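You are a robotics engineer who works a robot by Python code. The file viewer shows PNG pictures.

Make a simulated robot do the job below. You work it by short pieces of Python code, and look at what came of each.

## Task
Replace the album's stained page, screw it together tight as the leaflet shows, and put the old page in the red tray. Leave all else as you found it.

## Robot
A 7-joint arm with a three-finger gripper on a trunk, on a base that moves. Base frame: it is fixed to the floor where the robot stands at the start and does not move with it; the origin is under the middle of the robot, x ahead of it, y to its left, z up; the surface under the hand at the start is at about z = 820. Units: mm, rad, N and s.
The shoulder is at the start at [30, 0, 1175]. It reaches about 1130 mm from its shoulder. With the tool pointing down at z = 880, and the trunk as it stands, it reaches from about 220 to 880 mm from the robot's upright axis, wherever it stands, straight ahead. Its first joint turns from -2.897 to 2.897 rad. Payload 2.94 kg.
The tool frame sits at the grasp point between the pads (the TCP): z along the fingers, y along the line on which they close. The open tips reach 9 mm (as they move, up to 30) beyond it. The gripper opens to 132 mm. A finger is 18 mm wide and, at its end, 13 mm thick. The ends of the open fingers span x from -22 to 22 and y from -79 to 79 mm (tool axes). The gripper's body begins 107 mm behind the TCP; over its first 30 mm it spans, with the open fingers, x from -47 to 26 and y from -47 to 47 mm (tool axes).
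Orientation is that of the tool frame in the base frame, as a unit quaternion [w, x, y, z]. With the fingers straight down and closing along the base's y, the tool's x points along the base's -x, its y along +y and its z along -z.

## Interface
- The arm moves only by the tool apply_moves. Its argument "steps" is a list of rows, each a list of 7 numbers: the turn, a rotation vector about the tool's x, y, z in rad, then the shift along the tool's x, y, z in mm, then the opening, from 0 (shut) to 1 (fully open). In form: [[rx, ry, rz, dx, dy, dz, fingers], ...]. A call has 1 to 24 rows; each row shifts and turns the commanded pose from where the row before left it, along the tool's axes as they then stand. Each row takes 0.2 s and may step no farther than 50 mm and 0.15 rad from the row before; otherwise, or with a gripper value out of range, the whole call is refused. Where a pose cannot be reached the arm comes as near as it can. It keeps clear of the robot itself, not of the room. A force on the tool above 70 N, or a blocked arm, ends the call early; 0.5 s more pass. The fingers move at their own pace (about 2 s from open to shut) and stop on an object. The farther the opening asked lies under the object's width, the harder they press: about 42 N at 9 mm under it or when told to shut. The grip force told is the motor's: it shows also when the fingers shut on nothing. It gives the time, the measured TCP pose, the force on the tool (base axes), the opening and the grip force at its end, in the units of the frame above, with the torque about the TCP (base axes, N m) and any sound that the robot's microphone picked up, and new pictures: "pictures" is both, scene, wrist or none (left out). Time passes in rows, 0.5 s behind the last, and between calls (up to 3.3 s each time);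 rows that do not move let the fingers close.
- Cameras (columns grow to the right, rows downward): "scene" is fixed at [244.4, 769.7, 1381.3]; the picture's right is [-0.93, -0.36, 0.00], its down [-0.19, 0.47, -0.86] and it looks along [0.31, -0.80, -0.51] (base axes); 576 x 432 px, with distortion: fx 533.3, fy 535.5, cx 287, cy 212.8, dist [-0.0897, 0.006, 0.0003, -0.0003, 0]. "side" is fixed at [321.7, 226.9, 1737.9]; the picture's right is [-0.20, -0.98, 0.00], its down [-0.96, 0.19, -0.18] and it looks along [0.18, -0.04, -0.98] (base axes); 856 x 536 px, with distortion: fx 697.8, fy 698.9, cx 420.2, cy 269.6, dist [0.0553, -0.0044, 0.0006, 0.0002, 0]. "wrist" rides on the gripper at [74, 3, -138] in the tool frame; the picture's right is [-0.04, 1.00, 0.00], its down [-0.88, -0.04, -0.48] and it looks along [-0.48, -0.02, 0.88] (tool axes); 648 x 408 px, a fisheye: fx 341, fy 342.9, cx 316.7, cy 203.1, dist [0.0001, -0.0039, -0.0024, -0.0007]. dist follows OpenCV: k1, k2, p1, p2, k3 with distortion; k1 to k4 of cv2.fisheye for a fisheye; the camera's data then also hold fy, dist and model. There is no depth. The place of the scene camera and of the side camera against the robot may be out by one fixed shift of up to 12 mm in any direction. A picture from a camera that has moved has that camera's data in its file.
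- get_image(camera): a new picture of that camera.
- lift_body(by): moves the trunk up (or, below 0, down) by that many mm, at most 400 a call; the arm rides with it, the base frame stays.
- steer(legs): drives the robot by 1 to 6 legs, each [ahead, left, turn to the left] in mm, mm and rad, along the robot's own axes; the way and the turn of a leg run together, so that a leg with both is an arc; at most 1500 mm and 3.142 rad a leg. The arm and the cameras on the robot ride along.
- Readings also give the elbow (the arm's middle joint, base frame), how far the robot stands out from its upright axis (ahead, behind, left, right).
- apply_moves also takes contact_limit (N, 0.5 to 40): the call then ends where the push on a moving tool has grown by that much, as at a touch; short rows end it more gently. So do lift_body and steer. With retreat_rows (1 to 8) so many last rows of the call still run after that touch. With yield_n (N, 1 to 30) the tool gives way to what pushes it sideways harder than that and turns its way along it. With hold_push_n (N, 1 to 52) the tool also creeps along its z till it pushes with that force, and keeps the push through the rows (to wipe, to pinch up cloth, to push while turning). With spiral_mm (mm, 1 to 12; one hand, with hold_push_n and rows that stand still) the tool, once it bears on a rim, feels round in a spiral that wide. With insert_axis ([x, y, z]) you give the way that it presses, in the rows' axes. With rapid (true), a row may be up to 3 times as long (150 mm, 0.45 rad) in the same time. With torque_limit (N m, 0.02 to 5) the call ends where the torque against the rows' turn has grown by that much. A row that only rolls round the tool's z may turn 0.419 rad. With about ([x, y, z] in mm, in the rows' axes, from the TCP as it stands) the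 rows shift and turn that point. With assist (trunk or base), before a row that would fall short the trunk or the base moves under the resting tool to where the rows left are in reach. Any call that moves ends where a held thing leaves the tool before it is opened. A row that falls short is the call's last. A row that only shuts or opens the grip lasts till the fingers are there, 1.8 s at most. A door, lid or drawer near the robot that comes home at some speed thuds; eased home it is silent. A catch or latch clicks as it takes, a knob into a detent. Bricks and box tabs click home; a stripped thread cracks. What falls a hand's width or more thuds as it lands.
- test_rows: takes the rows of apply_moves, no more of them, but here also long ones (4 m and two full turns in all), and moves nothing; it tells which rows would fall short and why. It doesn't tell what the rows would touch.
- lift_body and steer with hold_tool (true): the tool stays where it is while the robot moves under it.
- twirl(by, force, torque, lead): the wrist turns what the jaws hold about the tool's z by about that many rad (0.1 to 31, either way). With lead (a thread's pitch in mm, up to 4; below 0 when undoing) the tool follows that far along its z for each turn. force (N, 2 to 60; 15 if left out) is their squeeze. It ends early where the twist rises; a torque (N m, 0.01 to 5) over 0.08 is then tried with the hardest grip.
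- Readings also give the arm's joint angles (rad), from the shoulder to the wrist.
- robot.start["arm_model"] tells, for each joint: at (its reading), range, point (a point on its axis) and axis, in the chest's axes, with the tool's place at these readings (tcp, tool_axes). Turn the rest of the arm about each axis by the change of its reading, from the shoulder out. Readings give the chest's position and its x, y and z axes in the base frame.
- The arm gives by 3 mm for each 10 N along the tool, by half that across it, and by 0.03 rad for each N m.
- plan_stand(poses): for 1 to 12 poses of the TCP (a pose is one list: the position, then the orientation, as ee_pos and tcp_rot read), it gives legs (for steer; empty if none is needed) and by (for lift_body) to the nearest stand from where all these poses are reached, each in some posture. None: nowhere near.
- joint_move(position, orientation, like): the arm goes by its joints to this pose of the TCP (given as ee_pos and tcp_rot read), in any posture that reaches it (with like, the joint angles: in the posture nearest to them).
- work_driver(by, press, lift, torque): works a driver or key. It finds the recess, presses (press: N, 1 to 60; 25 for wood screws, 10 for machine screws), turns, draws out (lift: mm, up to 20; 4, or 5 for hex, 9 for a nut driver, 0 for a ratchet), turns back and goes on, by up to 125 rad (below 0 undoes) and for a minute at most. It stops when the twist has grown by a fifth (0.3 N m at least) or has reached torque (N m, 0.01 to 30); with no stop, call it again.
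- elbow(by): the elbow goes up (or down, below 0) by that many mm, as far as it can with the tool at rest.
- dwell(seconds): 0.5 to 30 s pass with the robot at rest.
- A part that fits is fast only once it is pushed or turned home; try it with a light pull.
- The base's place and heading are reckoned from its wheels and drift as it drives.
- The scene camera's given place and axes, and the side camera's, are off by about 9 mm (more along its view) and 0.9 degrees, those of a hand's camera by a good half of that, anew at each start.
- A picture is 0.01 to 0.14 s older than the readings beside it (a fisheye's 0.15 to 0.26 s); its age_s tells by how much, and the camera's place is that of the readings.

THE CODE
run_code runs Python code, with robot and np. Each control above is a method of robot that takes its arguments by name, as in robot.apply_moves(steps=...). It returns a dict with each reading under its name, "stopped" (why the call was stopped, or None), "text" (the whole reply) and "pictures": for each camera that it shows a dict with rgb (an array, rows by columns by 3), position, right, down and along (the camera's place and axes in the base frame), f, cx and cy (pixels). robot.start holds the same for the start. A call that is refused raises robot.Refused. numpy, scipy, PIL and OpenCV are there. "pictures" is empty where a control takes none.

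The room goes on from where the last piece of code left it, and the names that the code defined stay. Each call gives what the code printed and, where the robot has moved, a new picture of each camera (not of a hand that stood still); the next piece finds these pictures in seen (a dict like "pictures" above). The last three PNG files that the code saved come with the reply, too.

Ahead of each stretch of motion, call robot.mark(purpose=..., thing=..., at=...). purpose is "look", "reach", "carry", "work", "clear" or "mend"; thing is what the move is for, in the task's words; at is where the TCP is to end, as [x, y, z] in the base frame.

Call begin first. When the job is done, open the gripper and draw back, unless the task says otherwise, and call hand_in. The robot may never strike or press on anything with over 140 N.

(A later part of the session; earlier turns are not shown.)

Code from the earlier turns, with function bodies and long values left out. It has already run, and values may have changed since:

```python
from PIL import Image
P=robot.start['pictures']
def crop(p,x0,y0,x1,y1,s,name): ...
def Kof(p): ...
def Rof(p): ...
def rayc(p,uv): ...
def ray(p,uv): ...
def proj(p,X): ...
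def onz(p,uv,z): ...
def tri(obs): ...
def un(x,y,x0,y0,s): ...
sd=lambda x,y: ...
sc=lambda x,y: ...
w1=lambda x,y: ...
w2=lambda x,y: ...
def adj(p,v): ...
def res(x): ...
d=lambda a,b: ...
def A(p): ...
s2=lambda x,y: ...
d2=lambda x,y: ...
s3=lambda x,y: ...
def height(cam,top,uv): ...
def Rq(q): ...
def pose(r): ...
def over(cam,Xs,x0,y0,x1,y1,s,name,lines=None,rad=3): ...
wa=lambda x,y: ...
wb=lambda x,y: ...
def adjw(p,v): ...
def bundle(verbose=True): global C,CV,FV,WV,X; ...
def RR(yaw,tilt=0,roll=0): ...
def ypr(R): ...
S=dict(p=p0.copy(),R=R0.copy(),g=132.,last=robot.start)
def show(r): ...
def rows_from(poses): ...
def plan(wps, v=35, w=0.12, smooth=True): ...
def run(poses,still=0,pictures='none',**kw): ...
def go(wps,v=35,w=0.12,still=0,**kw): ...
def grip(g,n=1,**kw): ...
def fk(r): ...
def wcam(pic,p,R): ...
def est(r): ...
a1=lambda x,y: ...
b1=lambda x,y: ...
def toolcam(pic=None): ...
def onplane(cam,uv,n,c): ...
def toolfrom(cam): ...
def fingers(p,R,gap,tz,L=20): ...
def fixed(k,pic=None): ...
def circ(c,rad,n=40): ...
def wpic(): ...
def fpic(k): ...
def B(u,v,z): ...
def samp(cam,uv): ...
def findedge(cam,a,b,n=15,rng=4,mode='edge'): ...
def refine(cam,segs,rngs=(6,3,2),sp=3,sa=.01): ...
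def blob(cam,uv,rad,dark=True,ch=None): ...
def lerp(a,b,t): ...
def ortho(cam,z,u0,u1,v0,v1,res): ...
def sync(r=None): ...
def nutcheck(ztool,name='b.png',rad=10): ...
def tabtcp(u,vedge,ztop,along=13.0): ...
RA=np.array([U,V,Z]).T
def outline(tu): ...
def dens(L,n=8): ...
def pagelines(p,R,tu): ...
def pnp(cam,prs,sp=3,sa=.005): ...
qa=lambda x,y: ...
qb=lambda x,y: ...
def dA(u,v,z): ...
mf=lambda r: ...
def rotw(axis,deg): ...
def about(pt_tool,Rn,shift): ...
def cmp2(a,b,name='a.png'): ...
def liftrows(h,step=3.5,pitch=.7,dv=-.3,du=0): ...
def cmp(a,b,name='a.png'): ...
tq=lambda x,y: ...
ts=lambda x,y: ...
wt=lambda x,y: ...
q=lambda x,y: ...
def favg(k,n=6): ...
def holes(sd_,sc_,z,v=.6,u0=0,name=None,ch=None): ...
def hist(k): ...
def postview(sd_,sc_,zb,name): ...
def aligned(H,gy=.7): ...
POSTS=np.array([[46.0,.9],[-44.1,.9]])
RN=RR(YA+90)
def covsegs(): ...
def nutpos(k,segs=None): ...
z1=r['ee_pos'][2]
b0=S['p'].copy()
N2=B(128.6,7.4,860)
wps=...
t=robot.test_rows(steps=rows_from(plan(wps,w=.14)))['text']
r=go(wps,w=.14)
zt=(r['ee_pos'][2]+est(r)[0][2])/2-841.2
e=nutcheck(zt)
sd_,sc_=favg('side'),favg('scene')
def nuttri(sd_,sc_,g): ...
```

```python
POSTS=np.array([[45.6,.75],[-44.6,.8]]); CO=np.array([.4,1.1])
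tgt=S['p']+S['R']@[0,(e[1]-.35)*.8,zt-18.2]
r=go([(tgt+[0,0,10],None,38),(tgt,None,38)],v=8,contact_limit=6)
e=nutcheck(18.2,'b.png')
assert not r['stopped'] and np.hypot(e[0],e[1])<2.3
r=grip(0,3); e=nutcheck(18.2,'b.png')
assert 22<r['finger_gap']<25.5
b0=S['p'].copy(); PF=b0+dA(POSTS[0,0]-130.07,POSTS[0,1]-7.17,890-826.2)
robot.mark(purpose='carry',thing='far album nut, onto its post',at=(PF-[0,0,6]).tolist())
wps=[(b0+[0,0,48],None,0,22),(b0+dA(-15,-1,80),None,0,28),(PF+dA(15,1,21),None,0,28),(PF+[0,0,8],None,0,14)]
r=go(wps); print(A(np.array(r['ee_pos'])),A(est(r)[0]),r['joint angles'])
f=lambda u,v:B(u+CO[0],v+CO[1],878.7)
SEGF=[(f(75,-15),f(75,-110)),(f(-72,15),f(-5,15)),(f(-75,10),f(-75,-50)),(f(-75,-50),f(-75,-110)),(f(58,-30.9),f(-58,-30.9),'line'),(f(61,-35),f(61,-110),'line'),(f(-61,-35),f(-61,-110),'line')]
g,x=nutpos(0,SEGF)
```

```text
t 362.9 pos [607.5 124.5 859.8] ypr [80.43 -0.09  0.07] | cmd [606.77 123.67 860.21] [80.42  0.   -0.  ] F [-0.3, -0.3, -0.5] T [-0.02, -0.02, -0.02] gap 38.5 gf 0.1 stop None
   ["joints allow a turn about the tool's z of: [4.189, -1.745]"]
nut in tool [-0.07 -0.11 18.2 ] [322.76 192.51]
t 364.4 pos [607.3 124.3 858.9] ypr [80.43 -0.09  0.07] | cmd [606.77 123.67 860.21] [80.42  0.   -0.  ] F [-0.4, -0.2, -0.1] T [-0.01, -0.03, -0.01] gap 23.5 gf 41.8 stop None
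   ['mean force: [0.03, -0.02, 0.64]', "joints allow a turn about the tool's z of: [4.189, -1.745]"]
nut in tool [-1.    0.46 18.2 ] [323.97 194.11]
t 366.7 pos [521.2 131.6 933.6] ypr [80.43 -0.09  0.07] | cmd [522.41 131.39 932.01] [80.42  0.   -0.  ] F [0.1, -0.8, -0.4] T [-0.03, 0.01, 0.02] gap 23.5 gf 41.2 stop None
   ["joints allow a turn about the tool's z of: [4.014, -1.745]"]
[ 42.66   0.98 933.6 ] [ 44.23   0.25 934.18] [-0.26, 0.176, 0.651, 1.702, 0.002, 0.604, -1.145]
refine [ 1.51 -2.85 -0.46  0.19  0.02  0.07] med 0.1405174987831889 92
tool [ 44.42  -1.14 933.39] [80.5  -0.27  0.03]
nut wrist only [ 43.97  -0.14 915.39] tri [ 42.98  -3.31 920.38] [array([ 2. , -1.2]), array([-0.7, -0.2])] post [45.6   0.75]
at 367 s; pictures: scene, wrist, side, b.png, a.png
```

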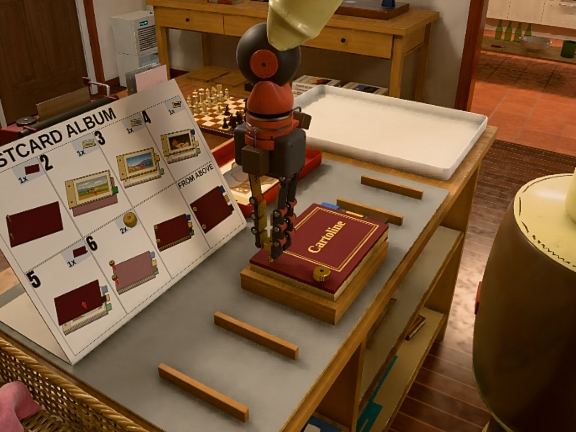

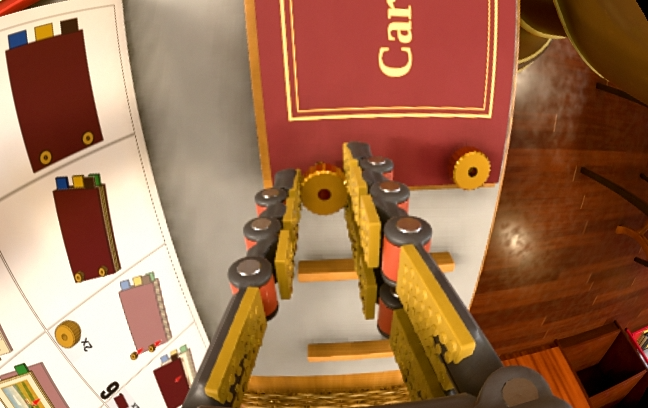

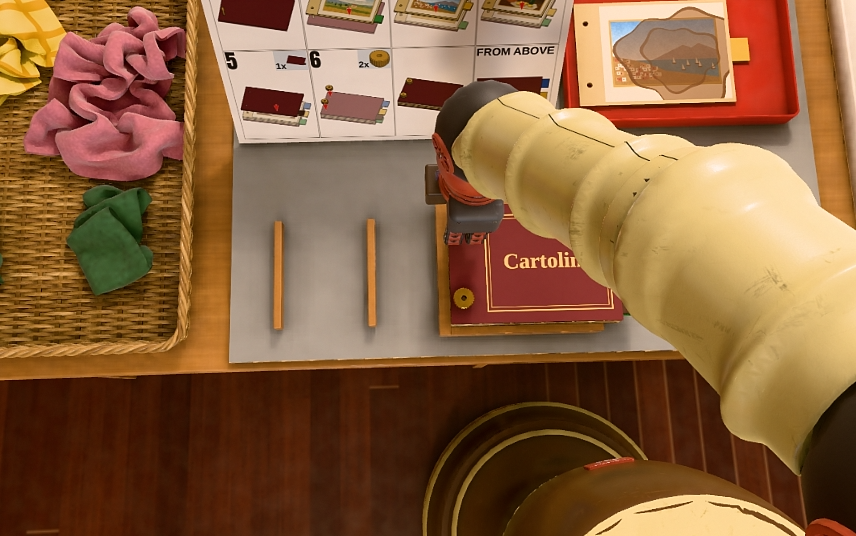

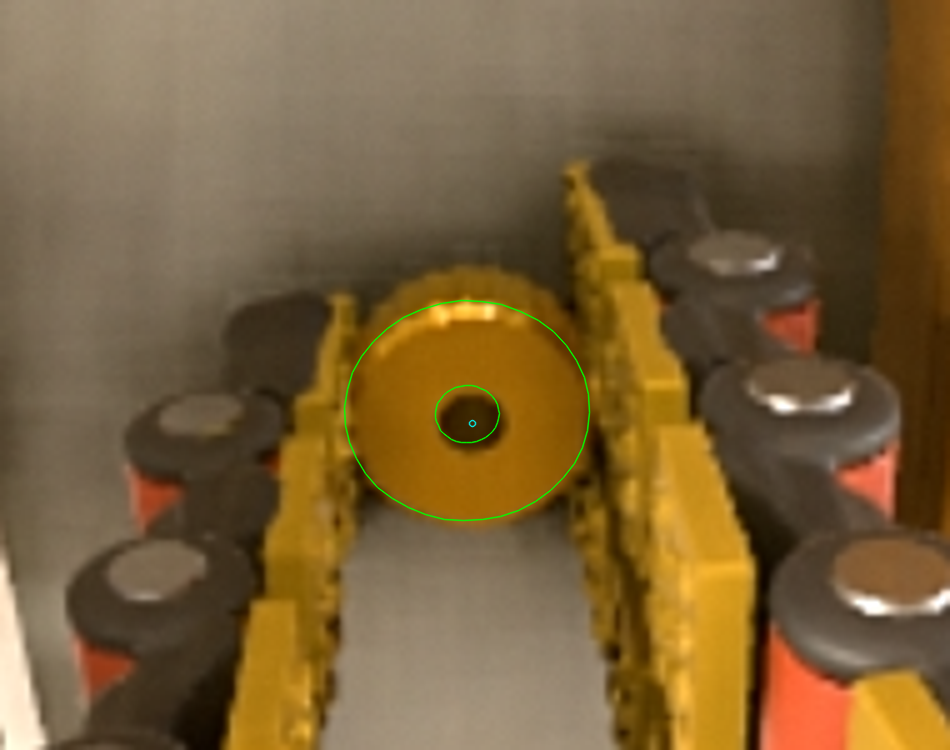

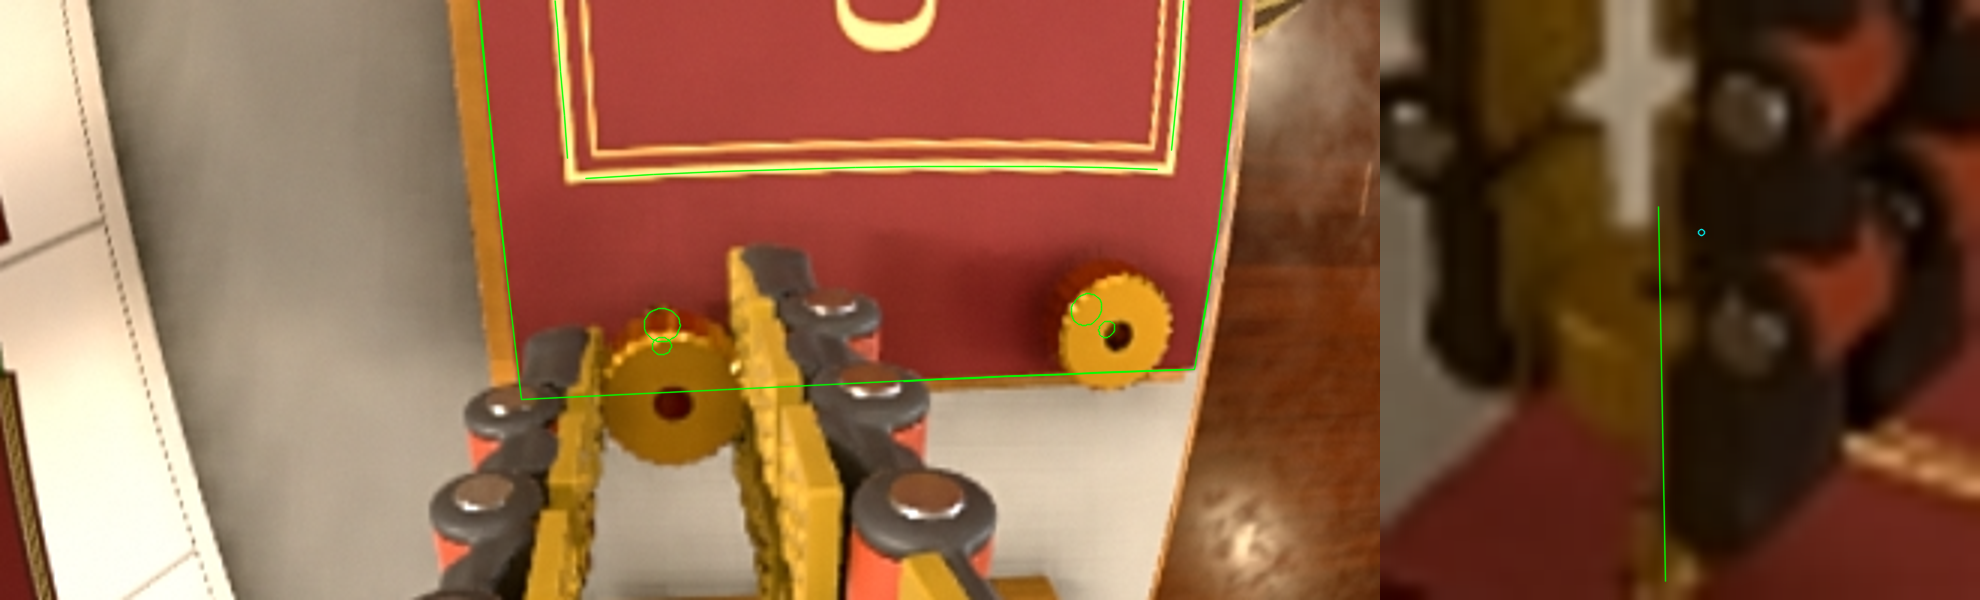

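```python
pn=S['p']+dA(1.1,.7,0); z0=r['ee_pos'][2]; Rk=S['R'].copy()
r=run([(pn+dA(0,0,-z),Rk,0) for z in (3,6.5,8)])
g,x=nutpos(0,SEGF); t=POSTS[0]-[.4,0]-g[:2]; print(t)
if np.abs(t).max()<1.3:
    pn=S['p']+dA(t[0]*.7,t[1]*.7,0); need=g[2]-898
    r=run([(pn+dA(0,0,-z),Rk,0) for z in np.arange(1.2,need+4,1.5)],contact_limit=4); S['R']=Rk
    print('went down',z0-r['ee_pos'][2])
    g,x=nutpos(0,SEGF)
```

```text
t 367.6 pos [524.1 135.  925.1] ypr [80.43 -0.09  0.07] | cmd [523.61 131.9  924.01] [80.42  0.   -0.  ] F [0.7, 0.2, -0.4] T [0.0, 0.01, -0.03] gap 23.5 gf 42.2 stop None
   ["joints allow a turn about the tool's z of: [4.014, -1.745]"]
refine [ 0.78  0.39 -2.57 -0.07 -0.05  0.09] med 0.16379885359573002 76
tool [ 45.69   5.2  922.45] [80.52 -0.03  0.14]
nut wrist only [ 45.27   6.12 904.45] tri [ 43.48   2.15 910.16] [array([ 3.6, -2.1]), array([-1.3, -0.3])] post [45.6   0.75]
[-0.07 -5.37]
at 368 s; pictures: scene, wrist, side, a.png
```

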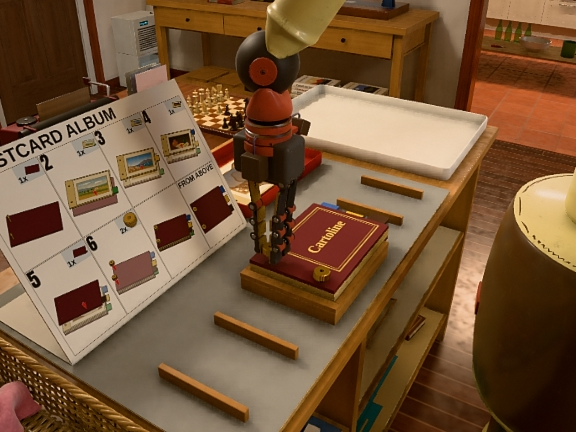

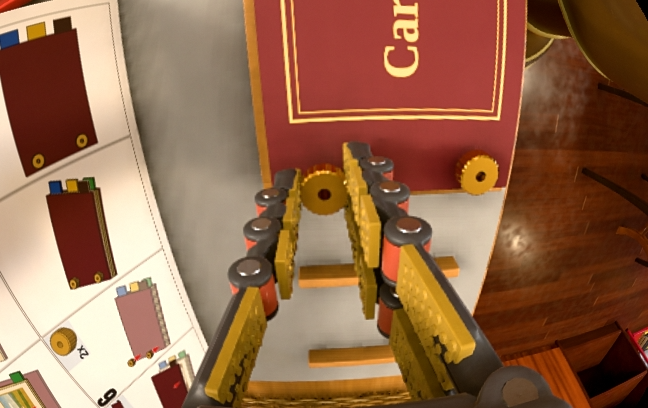

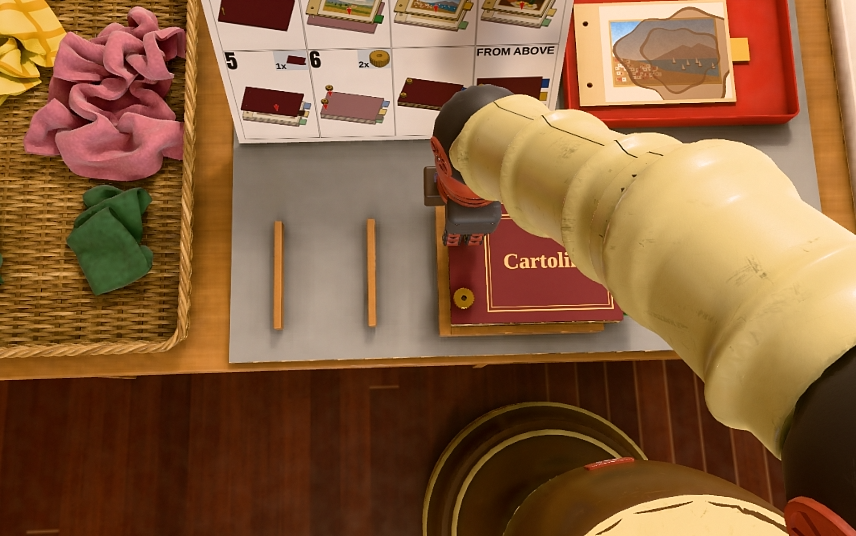

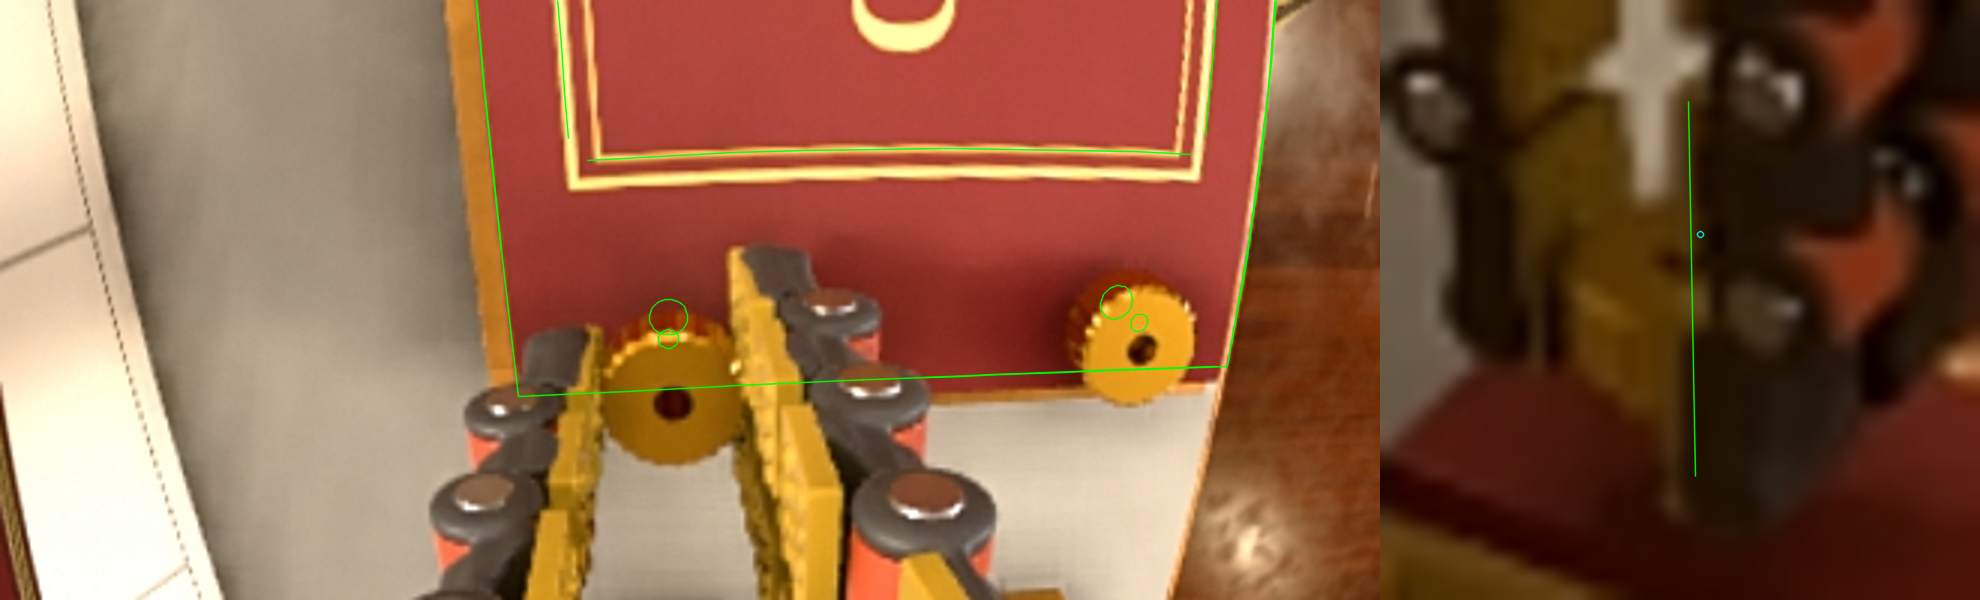

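```python
def nutw(init,segs):
    w=wpic(); pe,Re=pose(S['last'])
    c=refine(adjw(wcam(w,init,Re),WV),segs,rngs=(5,3,2,2),sa=.003); a,b=toolfrom(c); print('tool',A(a),ypr(b))
    g=onz(c,blob(c,blob(c,[323.8,193.5],10),10),a[2]-18); print('nut',A(g),'other nut',A(onz(c,blob(c,proj(c,B(*POSTS[1],893.5))[0],8),893.5)))
    over(c,None,160,60,560,260,3,'a.png',lines=pagelines(B(*CO,878.7),RA,-50)+[np.linspace(s[0],s[1],10) for s in segs]+[circ(B(*POSTS[1],893.5),3.2)])
    return A(g),a
g,a=nutw(B(45.6,.6,925),SEGF)
```

```text
refine [-0.15 -1.88 -2.48 -0.01 -0.03  0.05] med 0.23166968480740682 74
tool [ 45.77  -1.3  922.5 ] [80.48 -0.08  0.11]
nut [ 45.35  -0.37 904.5 ] other nut [-44.12  -1.59 893.5 ]
at 368 s; pictures: a.png
```

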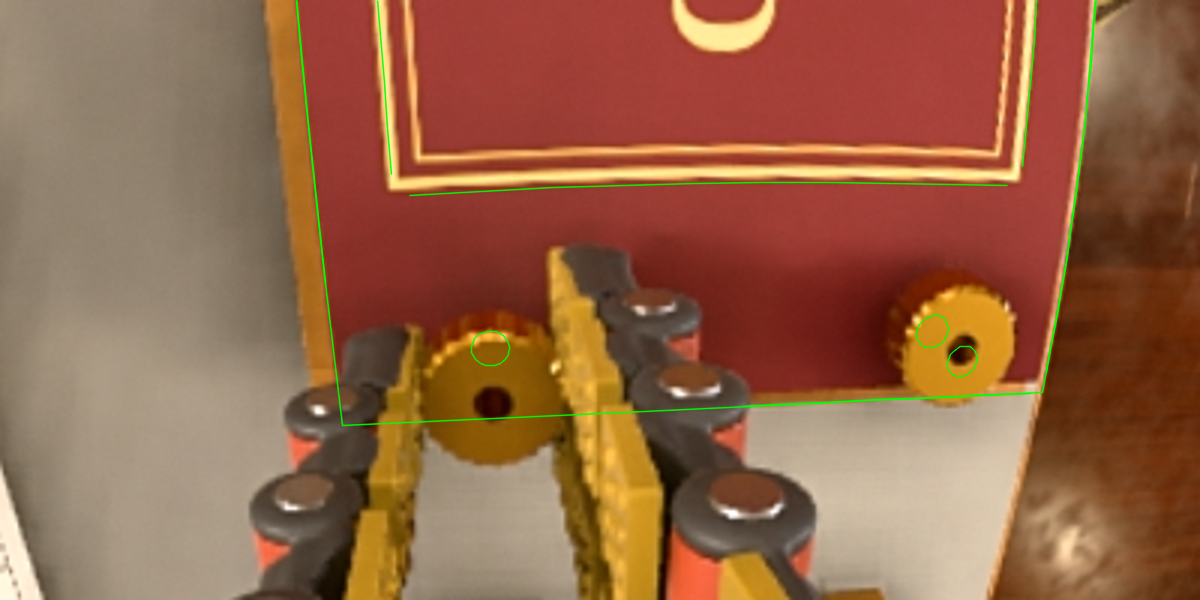

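```python
def nutw(init,segs):
    w=wpic(); pe,Re=pose(S['last']); c=adjw(wcam(w,init,Re),WV)
    c=refine(c,[s for s in segs if len(s)>2]+[segs[0],segs[2],segs[3]],rngs=(2,2,2),sa=.003); a,b=toolfrom(c); print('tool',A(a),ypr(b))
    g=onz(c,blob(c,blob(c,[323.8,193.5],10),10),a[2]-18); print('nut',A(g),'other nut',A(onz(c,blob(c,proj(c,B(*POSTS[1],893.5))[0],8),893.5)))
    over(c,None,160,60,560,260,3,'a.png',lines=pagelines(B(*CO,878.7),RA,-50)+[np.linspace(s[0],s[1],10) for s in segs]+[circ(B(*POSTS[1],893.5),3.2)])
    return A(g),a
g,a=nutw(B(45.75,.7,922.5),SEGF)
```

```text
refine [ 0.1   0.1  -0.09 -0.03 -0.    0.05] med 0.10478926750634283 67
tool [ 45.78   0.76 922.37] [80.49 -0.06  0.08]
nut [ 45.35   1.68 904.37] other nut [-44.08   0.41 893.5 ]
at 368 s; pictures: a.png
```

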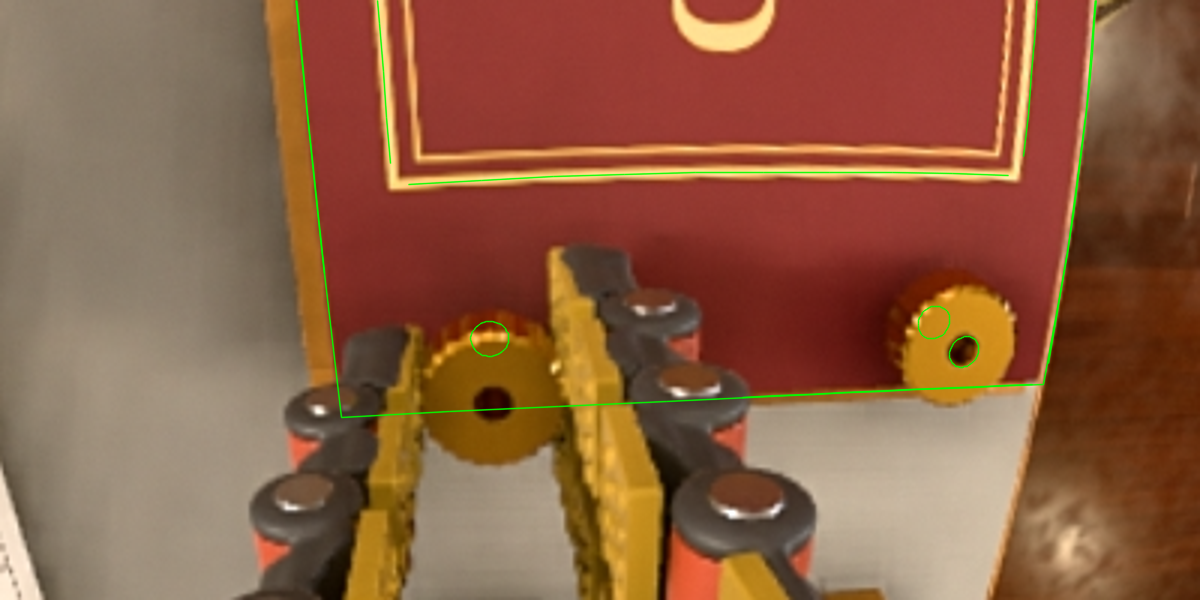

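```python
pn=S['p']+dA(.2,-.8,0); z0=r['ee_pos'][2]
r=run([(pn+dA(0,0,-z),Rk,0) for z in (.5,2,3.5,5,6.4,7.8,9.2,10.6)],contact_limit=4); S['R']=Rk
print('went down',z0-r['ee_pos'][2])
g,a=nutw(B(45.9,0,922.4-(z0-r['ee_pos'][2])),SEGF)
```

```text
t 369.5 pos [523.6 130.6 916.2] ypr [80.43 -0.07 -0.09] | cmd [523.6 130.6 916.2] [80.43 -0.07 -0.09] F [-1.6, 2.1, -4.0] T [0.06, 0.03, 0.01] gap 23.5 gf 42.0 stop stopped in row 7: the force on the tool changed by as much as was asked; the commanded pose now lies on the row's line, as far along as the tool got
   ["joints allow a turn about the tool's z of: [4.014, -1.745]", "stopped in row 7: the force on the tool changed by as much as was asked; the commanded pose now lies on the row's line, as far along as the tool got"]
went down 8.899999999999977
refine [ 0.05  0.61  1.5  -0.28  0.    0.41] med 0.2791352068162476 80
tool [ 45.41  -0.05 914.62] [80.84  0.21 -0.04]
nut [ 44.96   0.81 896.62] other nut [-45.15   0.36 893.5 ]
at 369 s; pictures: scene, wrist, side, a.png
```

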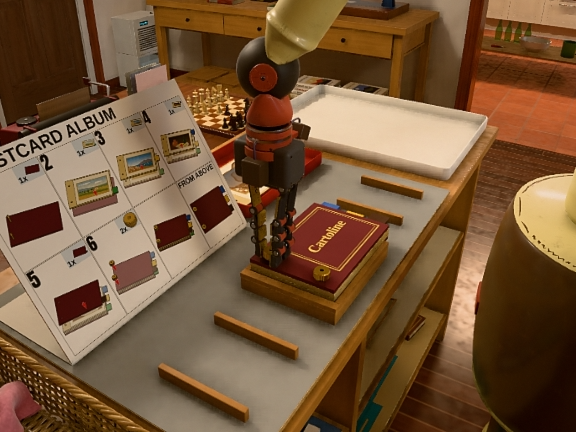

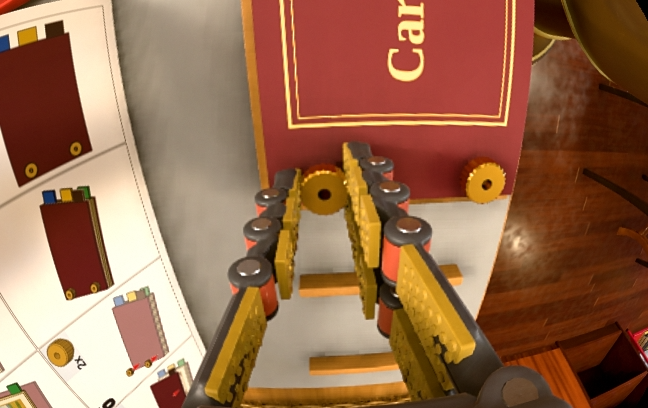

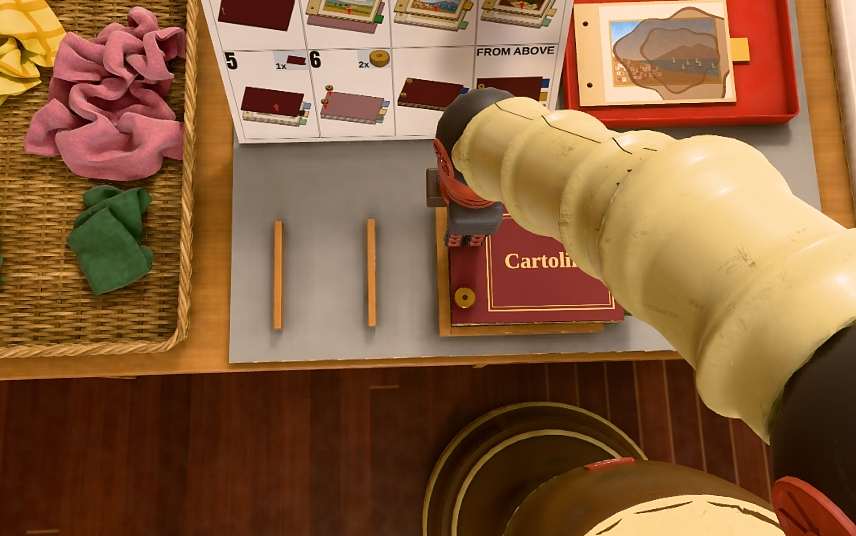

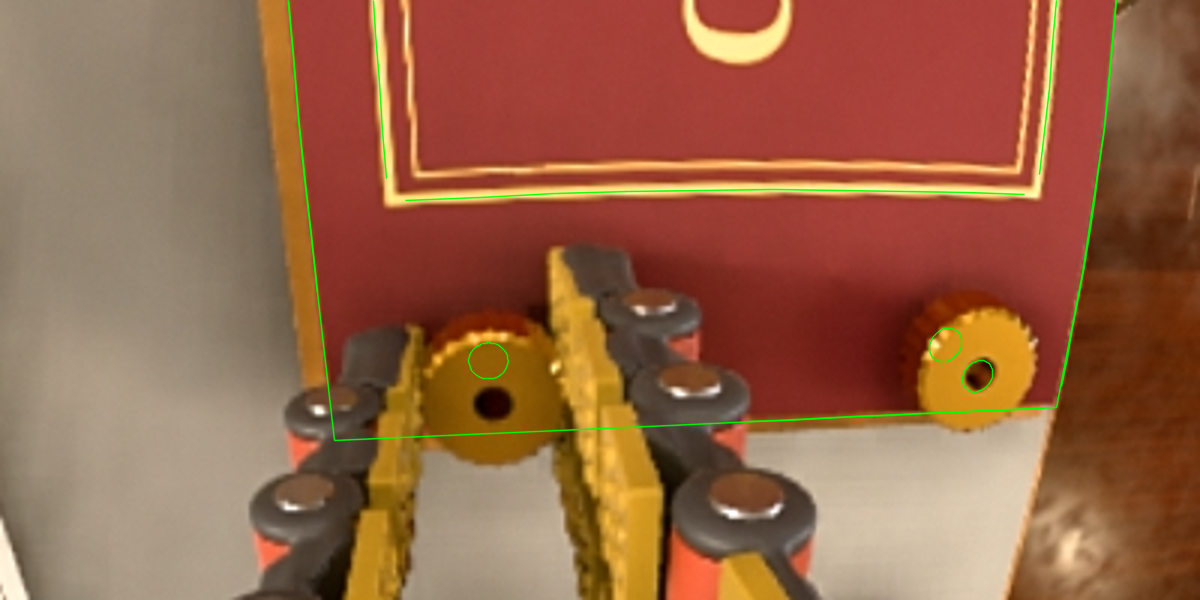

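```python
robot.mark(purpose='work',thing='far album nut, screwing it tight',at=(S['p']-[0,0,4.5]).tolist())
z1=r['ee_pos'][2]
r=robot.apply_moves(steps=[[0,0,0,-.8,.3,1.6,0]]+[[0,0,a,0,0,a/6.283,0] for a in [.15,.3]+[.38]*8+[.2]],hold_push_n=4,torque_limit=.3); show(r); print('down',z1-r['ee_pos'][2],r['joint angles'])
S['p'],S['R']=pose(r)
e=nutcheck(18.2,'b.png')
sd_,sc_=favg('side',3),favg('scene',3); over(sc_,None,230,170,420,330,6,'c.png',lines=pagelines(B(.4,.5,878.7),RA,-50));
```

```text
t 372.7 pos [522.4 130.8 915.3] ypr [-131.07    0.05    0.1 ] | cmd [523.6 130.6 916.2] [80.42  0.   -0.  ] F [-4.8, 0.1, 4.9] T [-0.02, 0.2, 0.05] gap 23.5 gf 42.0 stop None
   ["joints allow a turn about the tool's z of: [0.349, -5.411]"]
down 0.900000000000091 [-0.257, 0.209, 0.665, 1.686, 0.003, 0.578, 2.539]
nut in tool [-0.98  0.43 18.2 ] [323.92 194.07]
at 373 s; pictures: scene, wrist, side, b.png, c.png
```

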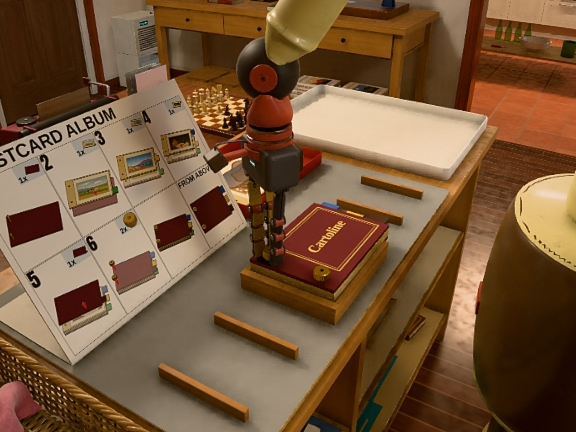

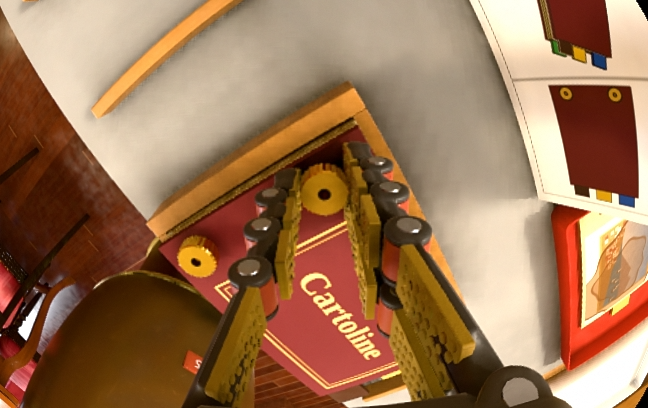

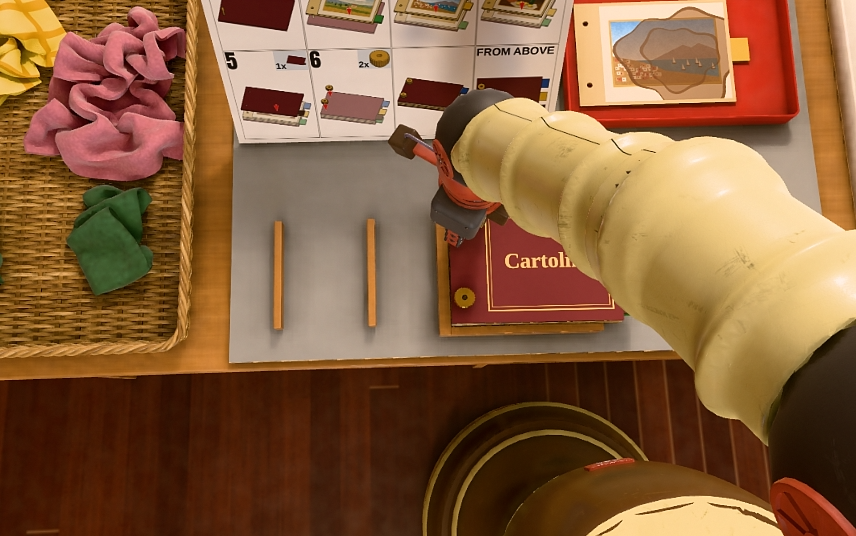

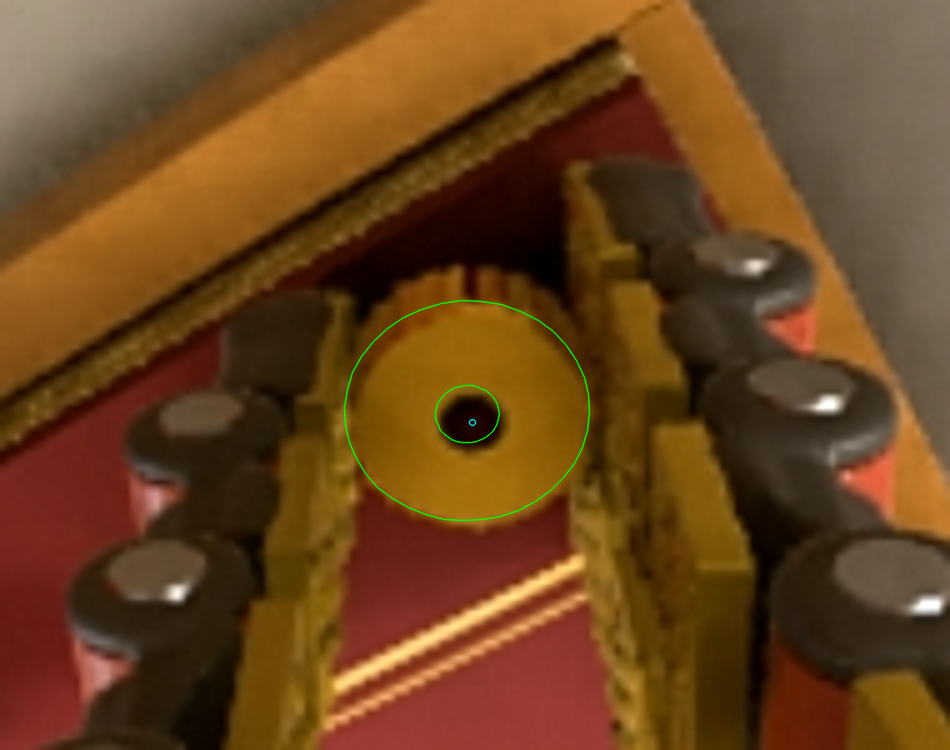

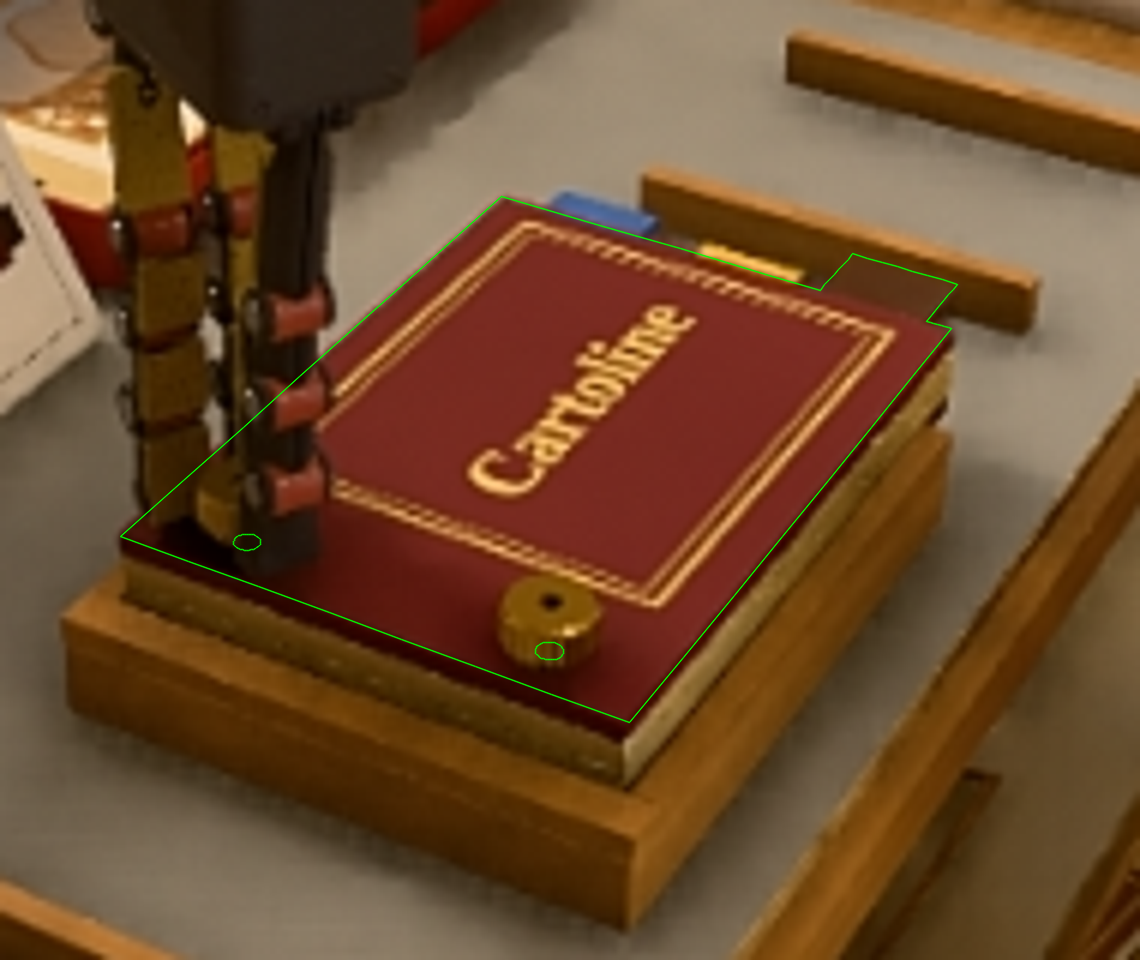

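```python
r=robot.twirl(by=28,force=15,torque=0.45,lead=1.0); show(r); print('down',z1-r['ee_pos'][2],r['joint angles'])
S['p'],S['R']=pose(r)
e=nutcheck(18.2,'b.png')
sd_,sc_=favg('side',3),favg('scene',3); over(sc_,None,230,170,420,330,6,'c.png',lines=pagelines(B(.4,.5,878.7),RA,-50)[:1]);
```

```text
t 447.7 pos [522.  128.9 913.6] ypr [-11.37  -0.71   0.16] | cmd [522.4 130.8 915.3] [-131.07    0.05    0.1 ] F [0.1, 1.1, 0.3] T [0.01, 0.0, -0.02] gap 35.3 gf 0.1 stop None
   ['mean force: [0.0, 0.68, -0.38]', 'fingers rolled: 23.021', 'strokes: 11']
down 2.6000000000000227 [-0.26, 0.201, 0.674, 1.696, -0.01, 0.557, 0.466]
nut in tool [-0.16  1.15 18.2 ] [325.28 192.54]
at 448 s; pictures: scene, wrist, side, b.png, c.png
```

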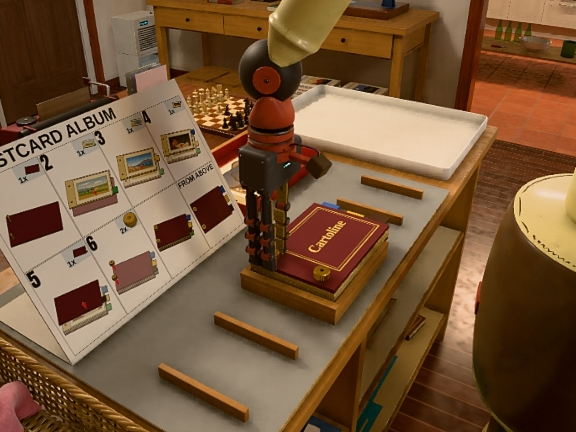

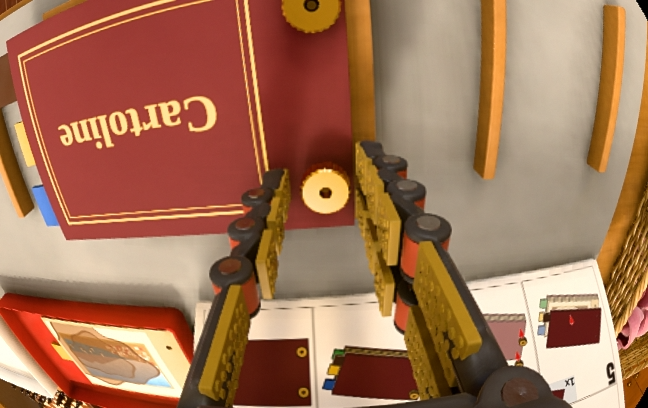

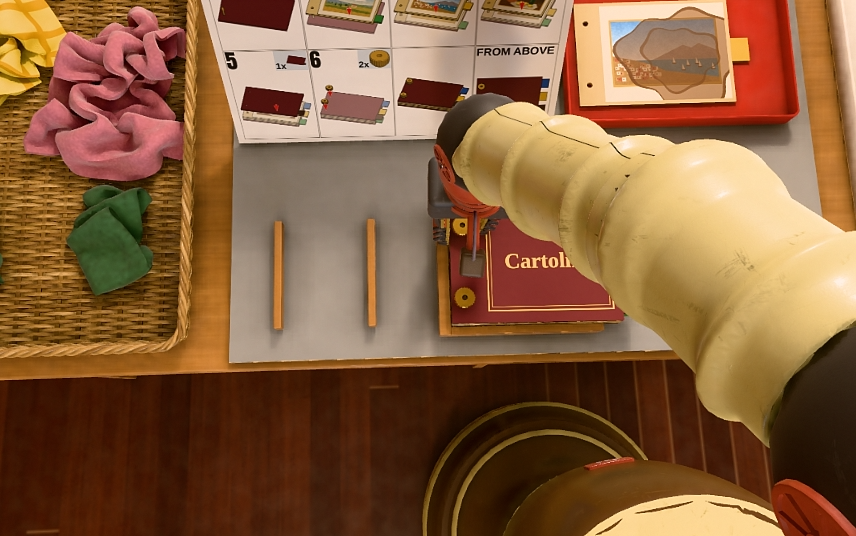

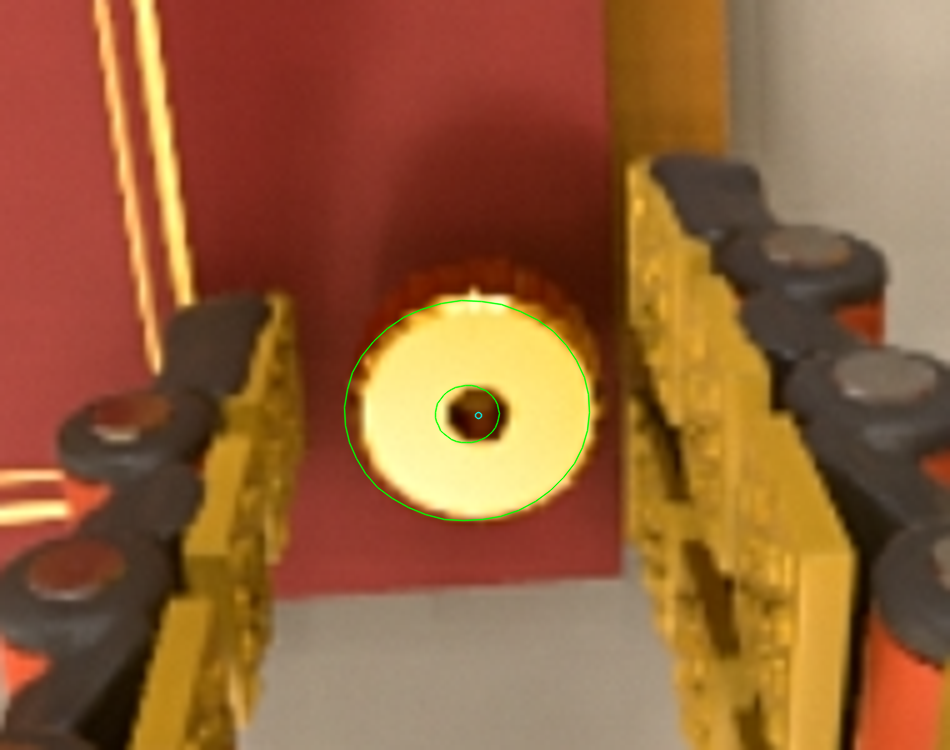

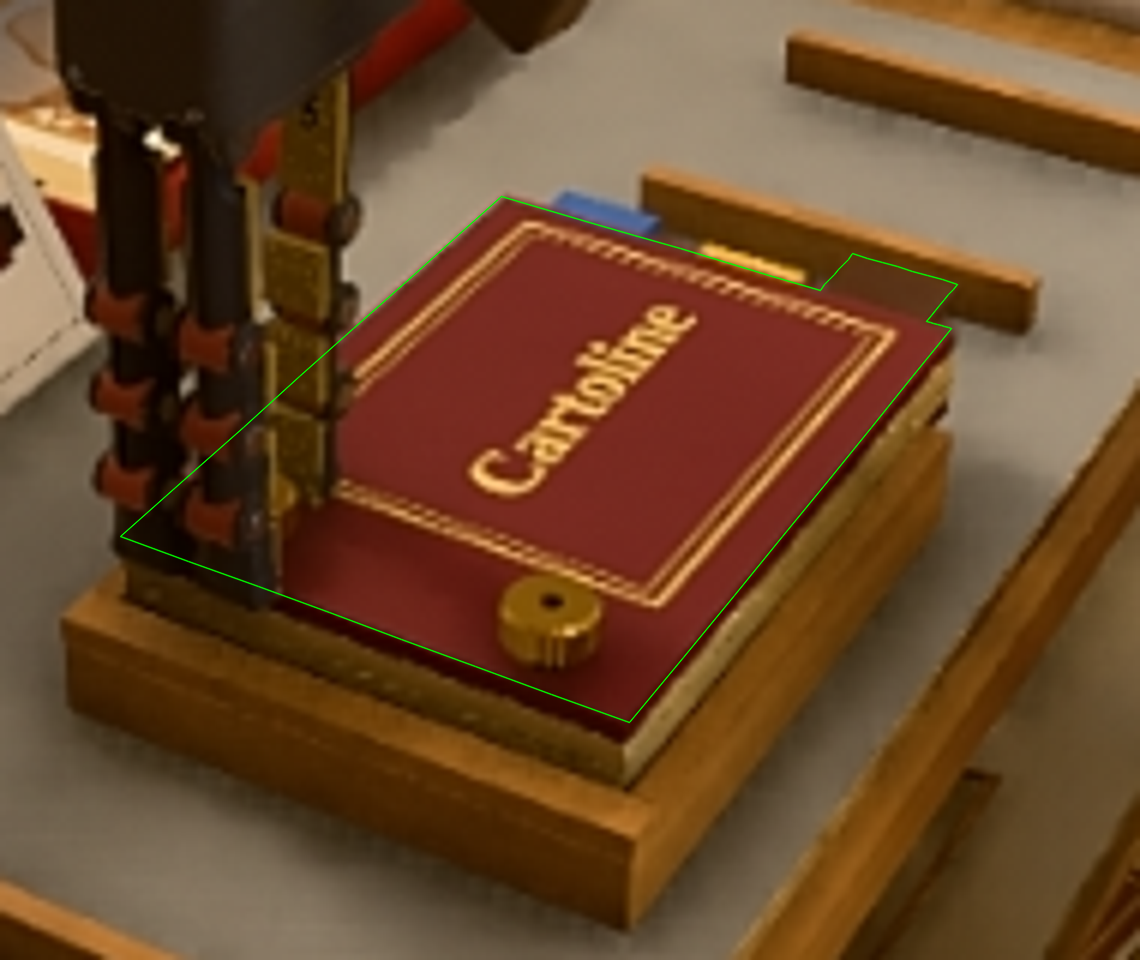

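```python
S['g']=35
r=run([(S['p']+S['R']@[.2,.7,.5],S['R'],0)],still=3)
j0=r['joint angles'][6]
r=robot.apply_moves(steps=[[0,0,.08,0,0,.013,0]]*22,torque_limit=.45); show(r); print('turned',r['joint angles'][6]-j0)
S['p'],S['R']=pose(r)
```

```text
t 449.1 pos [522.7 129.6 912.6] ypr [-11.37  -0.59   0.17] | cmd [521.95 129.62 913.1 ] [-11.37  -0.71   0.16] F [0.4, 0.5, 0.3] T [0.03, 0.02, -0.02] gap 23.2 gf 41.6 stop None
   ['mean force: [0.26, 0.31, -0.29]', "joints allow a turn about the tool's z of: [2.443, -3.316]"]
t 458.1 pos [523.6 132.3 912.3] ypr [-111.19    0.06   -0.32] | cmd [521.95 129.62 913.1 ] [-11.37  -0.71   0.16] F [2.0, 3.4, 0.4] T [0.07, 0.01, 0.4] gap 23.4 gf 41.5 stop None
   ["joints allow a turn about the tool's z of: [0.698, -5.236]"]
turned 1.735
at 458 s; pictures: scene, wrist, side
```

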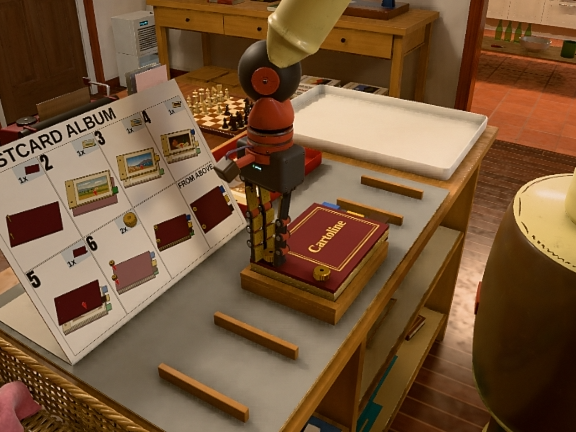

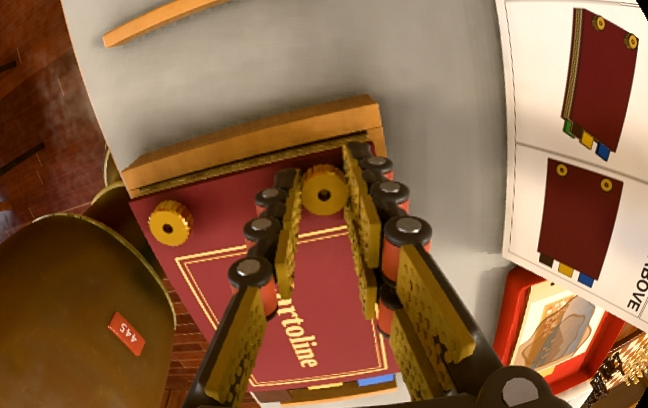

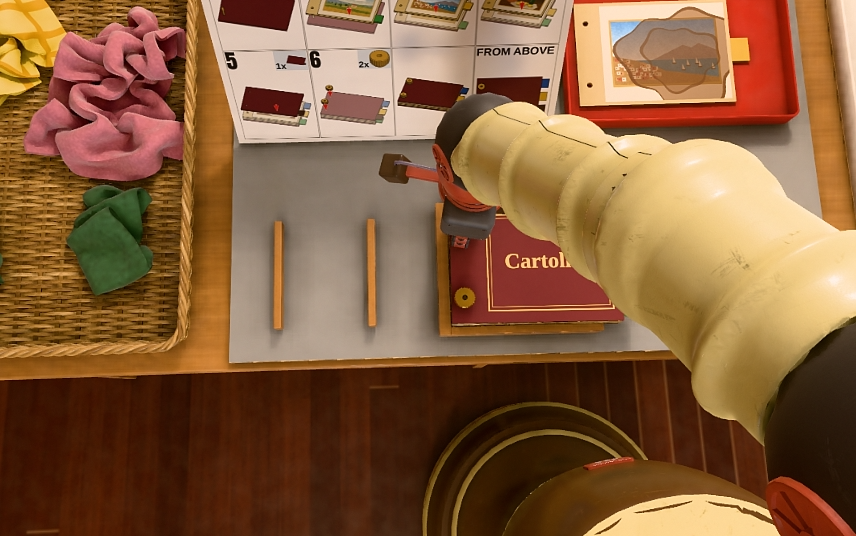

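```python
def wavg(n=5):
    w=dict(wpic()); w['rgb']=np.mean([wpic()['rgb'] for i in range(n)],0).round().astype(np.uint8); return w
wa_=wavg(); S['g']=0; j0=r['joint angles'][6]
r=robot.apply_moves(steps=[[0,0,.04,0,0,0,0]]*3+[[0]*7]*2,torque_limit=.12); show(r); print('turned',r['joint angles'][6]-j0)
S['p'],S['R']=pose(r)
wb_=wavg()
im=np.hstack([w['rgb'][155:225,289:359] for w in (wa_,wb_)]).astype(float)
Image.fromarray(np.clip(im*1.5,0,255).astype(np.uint8)).resize((1540,770),Image.BICUBIC).save('a.png')
```

```text
t 459.1 pos [523.5 132.1 912.3] ypr [-118.51    0.18   -0.37] | cmd [523.6 132.3 912.3] [-111.19    0.06   -0.32] F [1.8, 3.4, -1.6] T [0.07, -0.01, 0.14] gap 23.4 gf 41.9 stop None
   ['mean force: [0.99, 2.0, -0.19]', "joints allow a turn about the tool's z of: [0.524, -5.236]"]
turned 0.1259999999999999
at 459 s; pictures: scene, wrist, side, a.png
```

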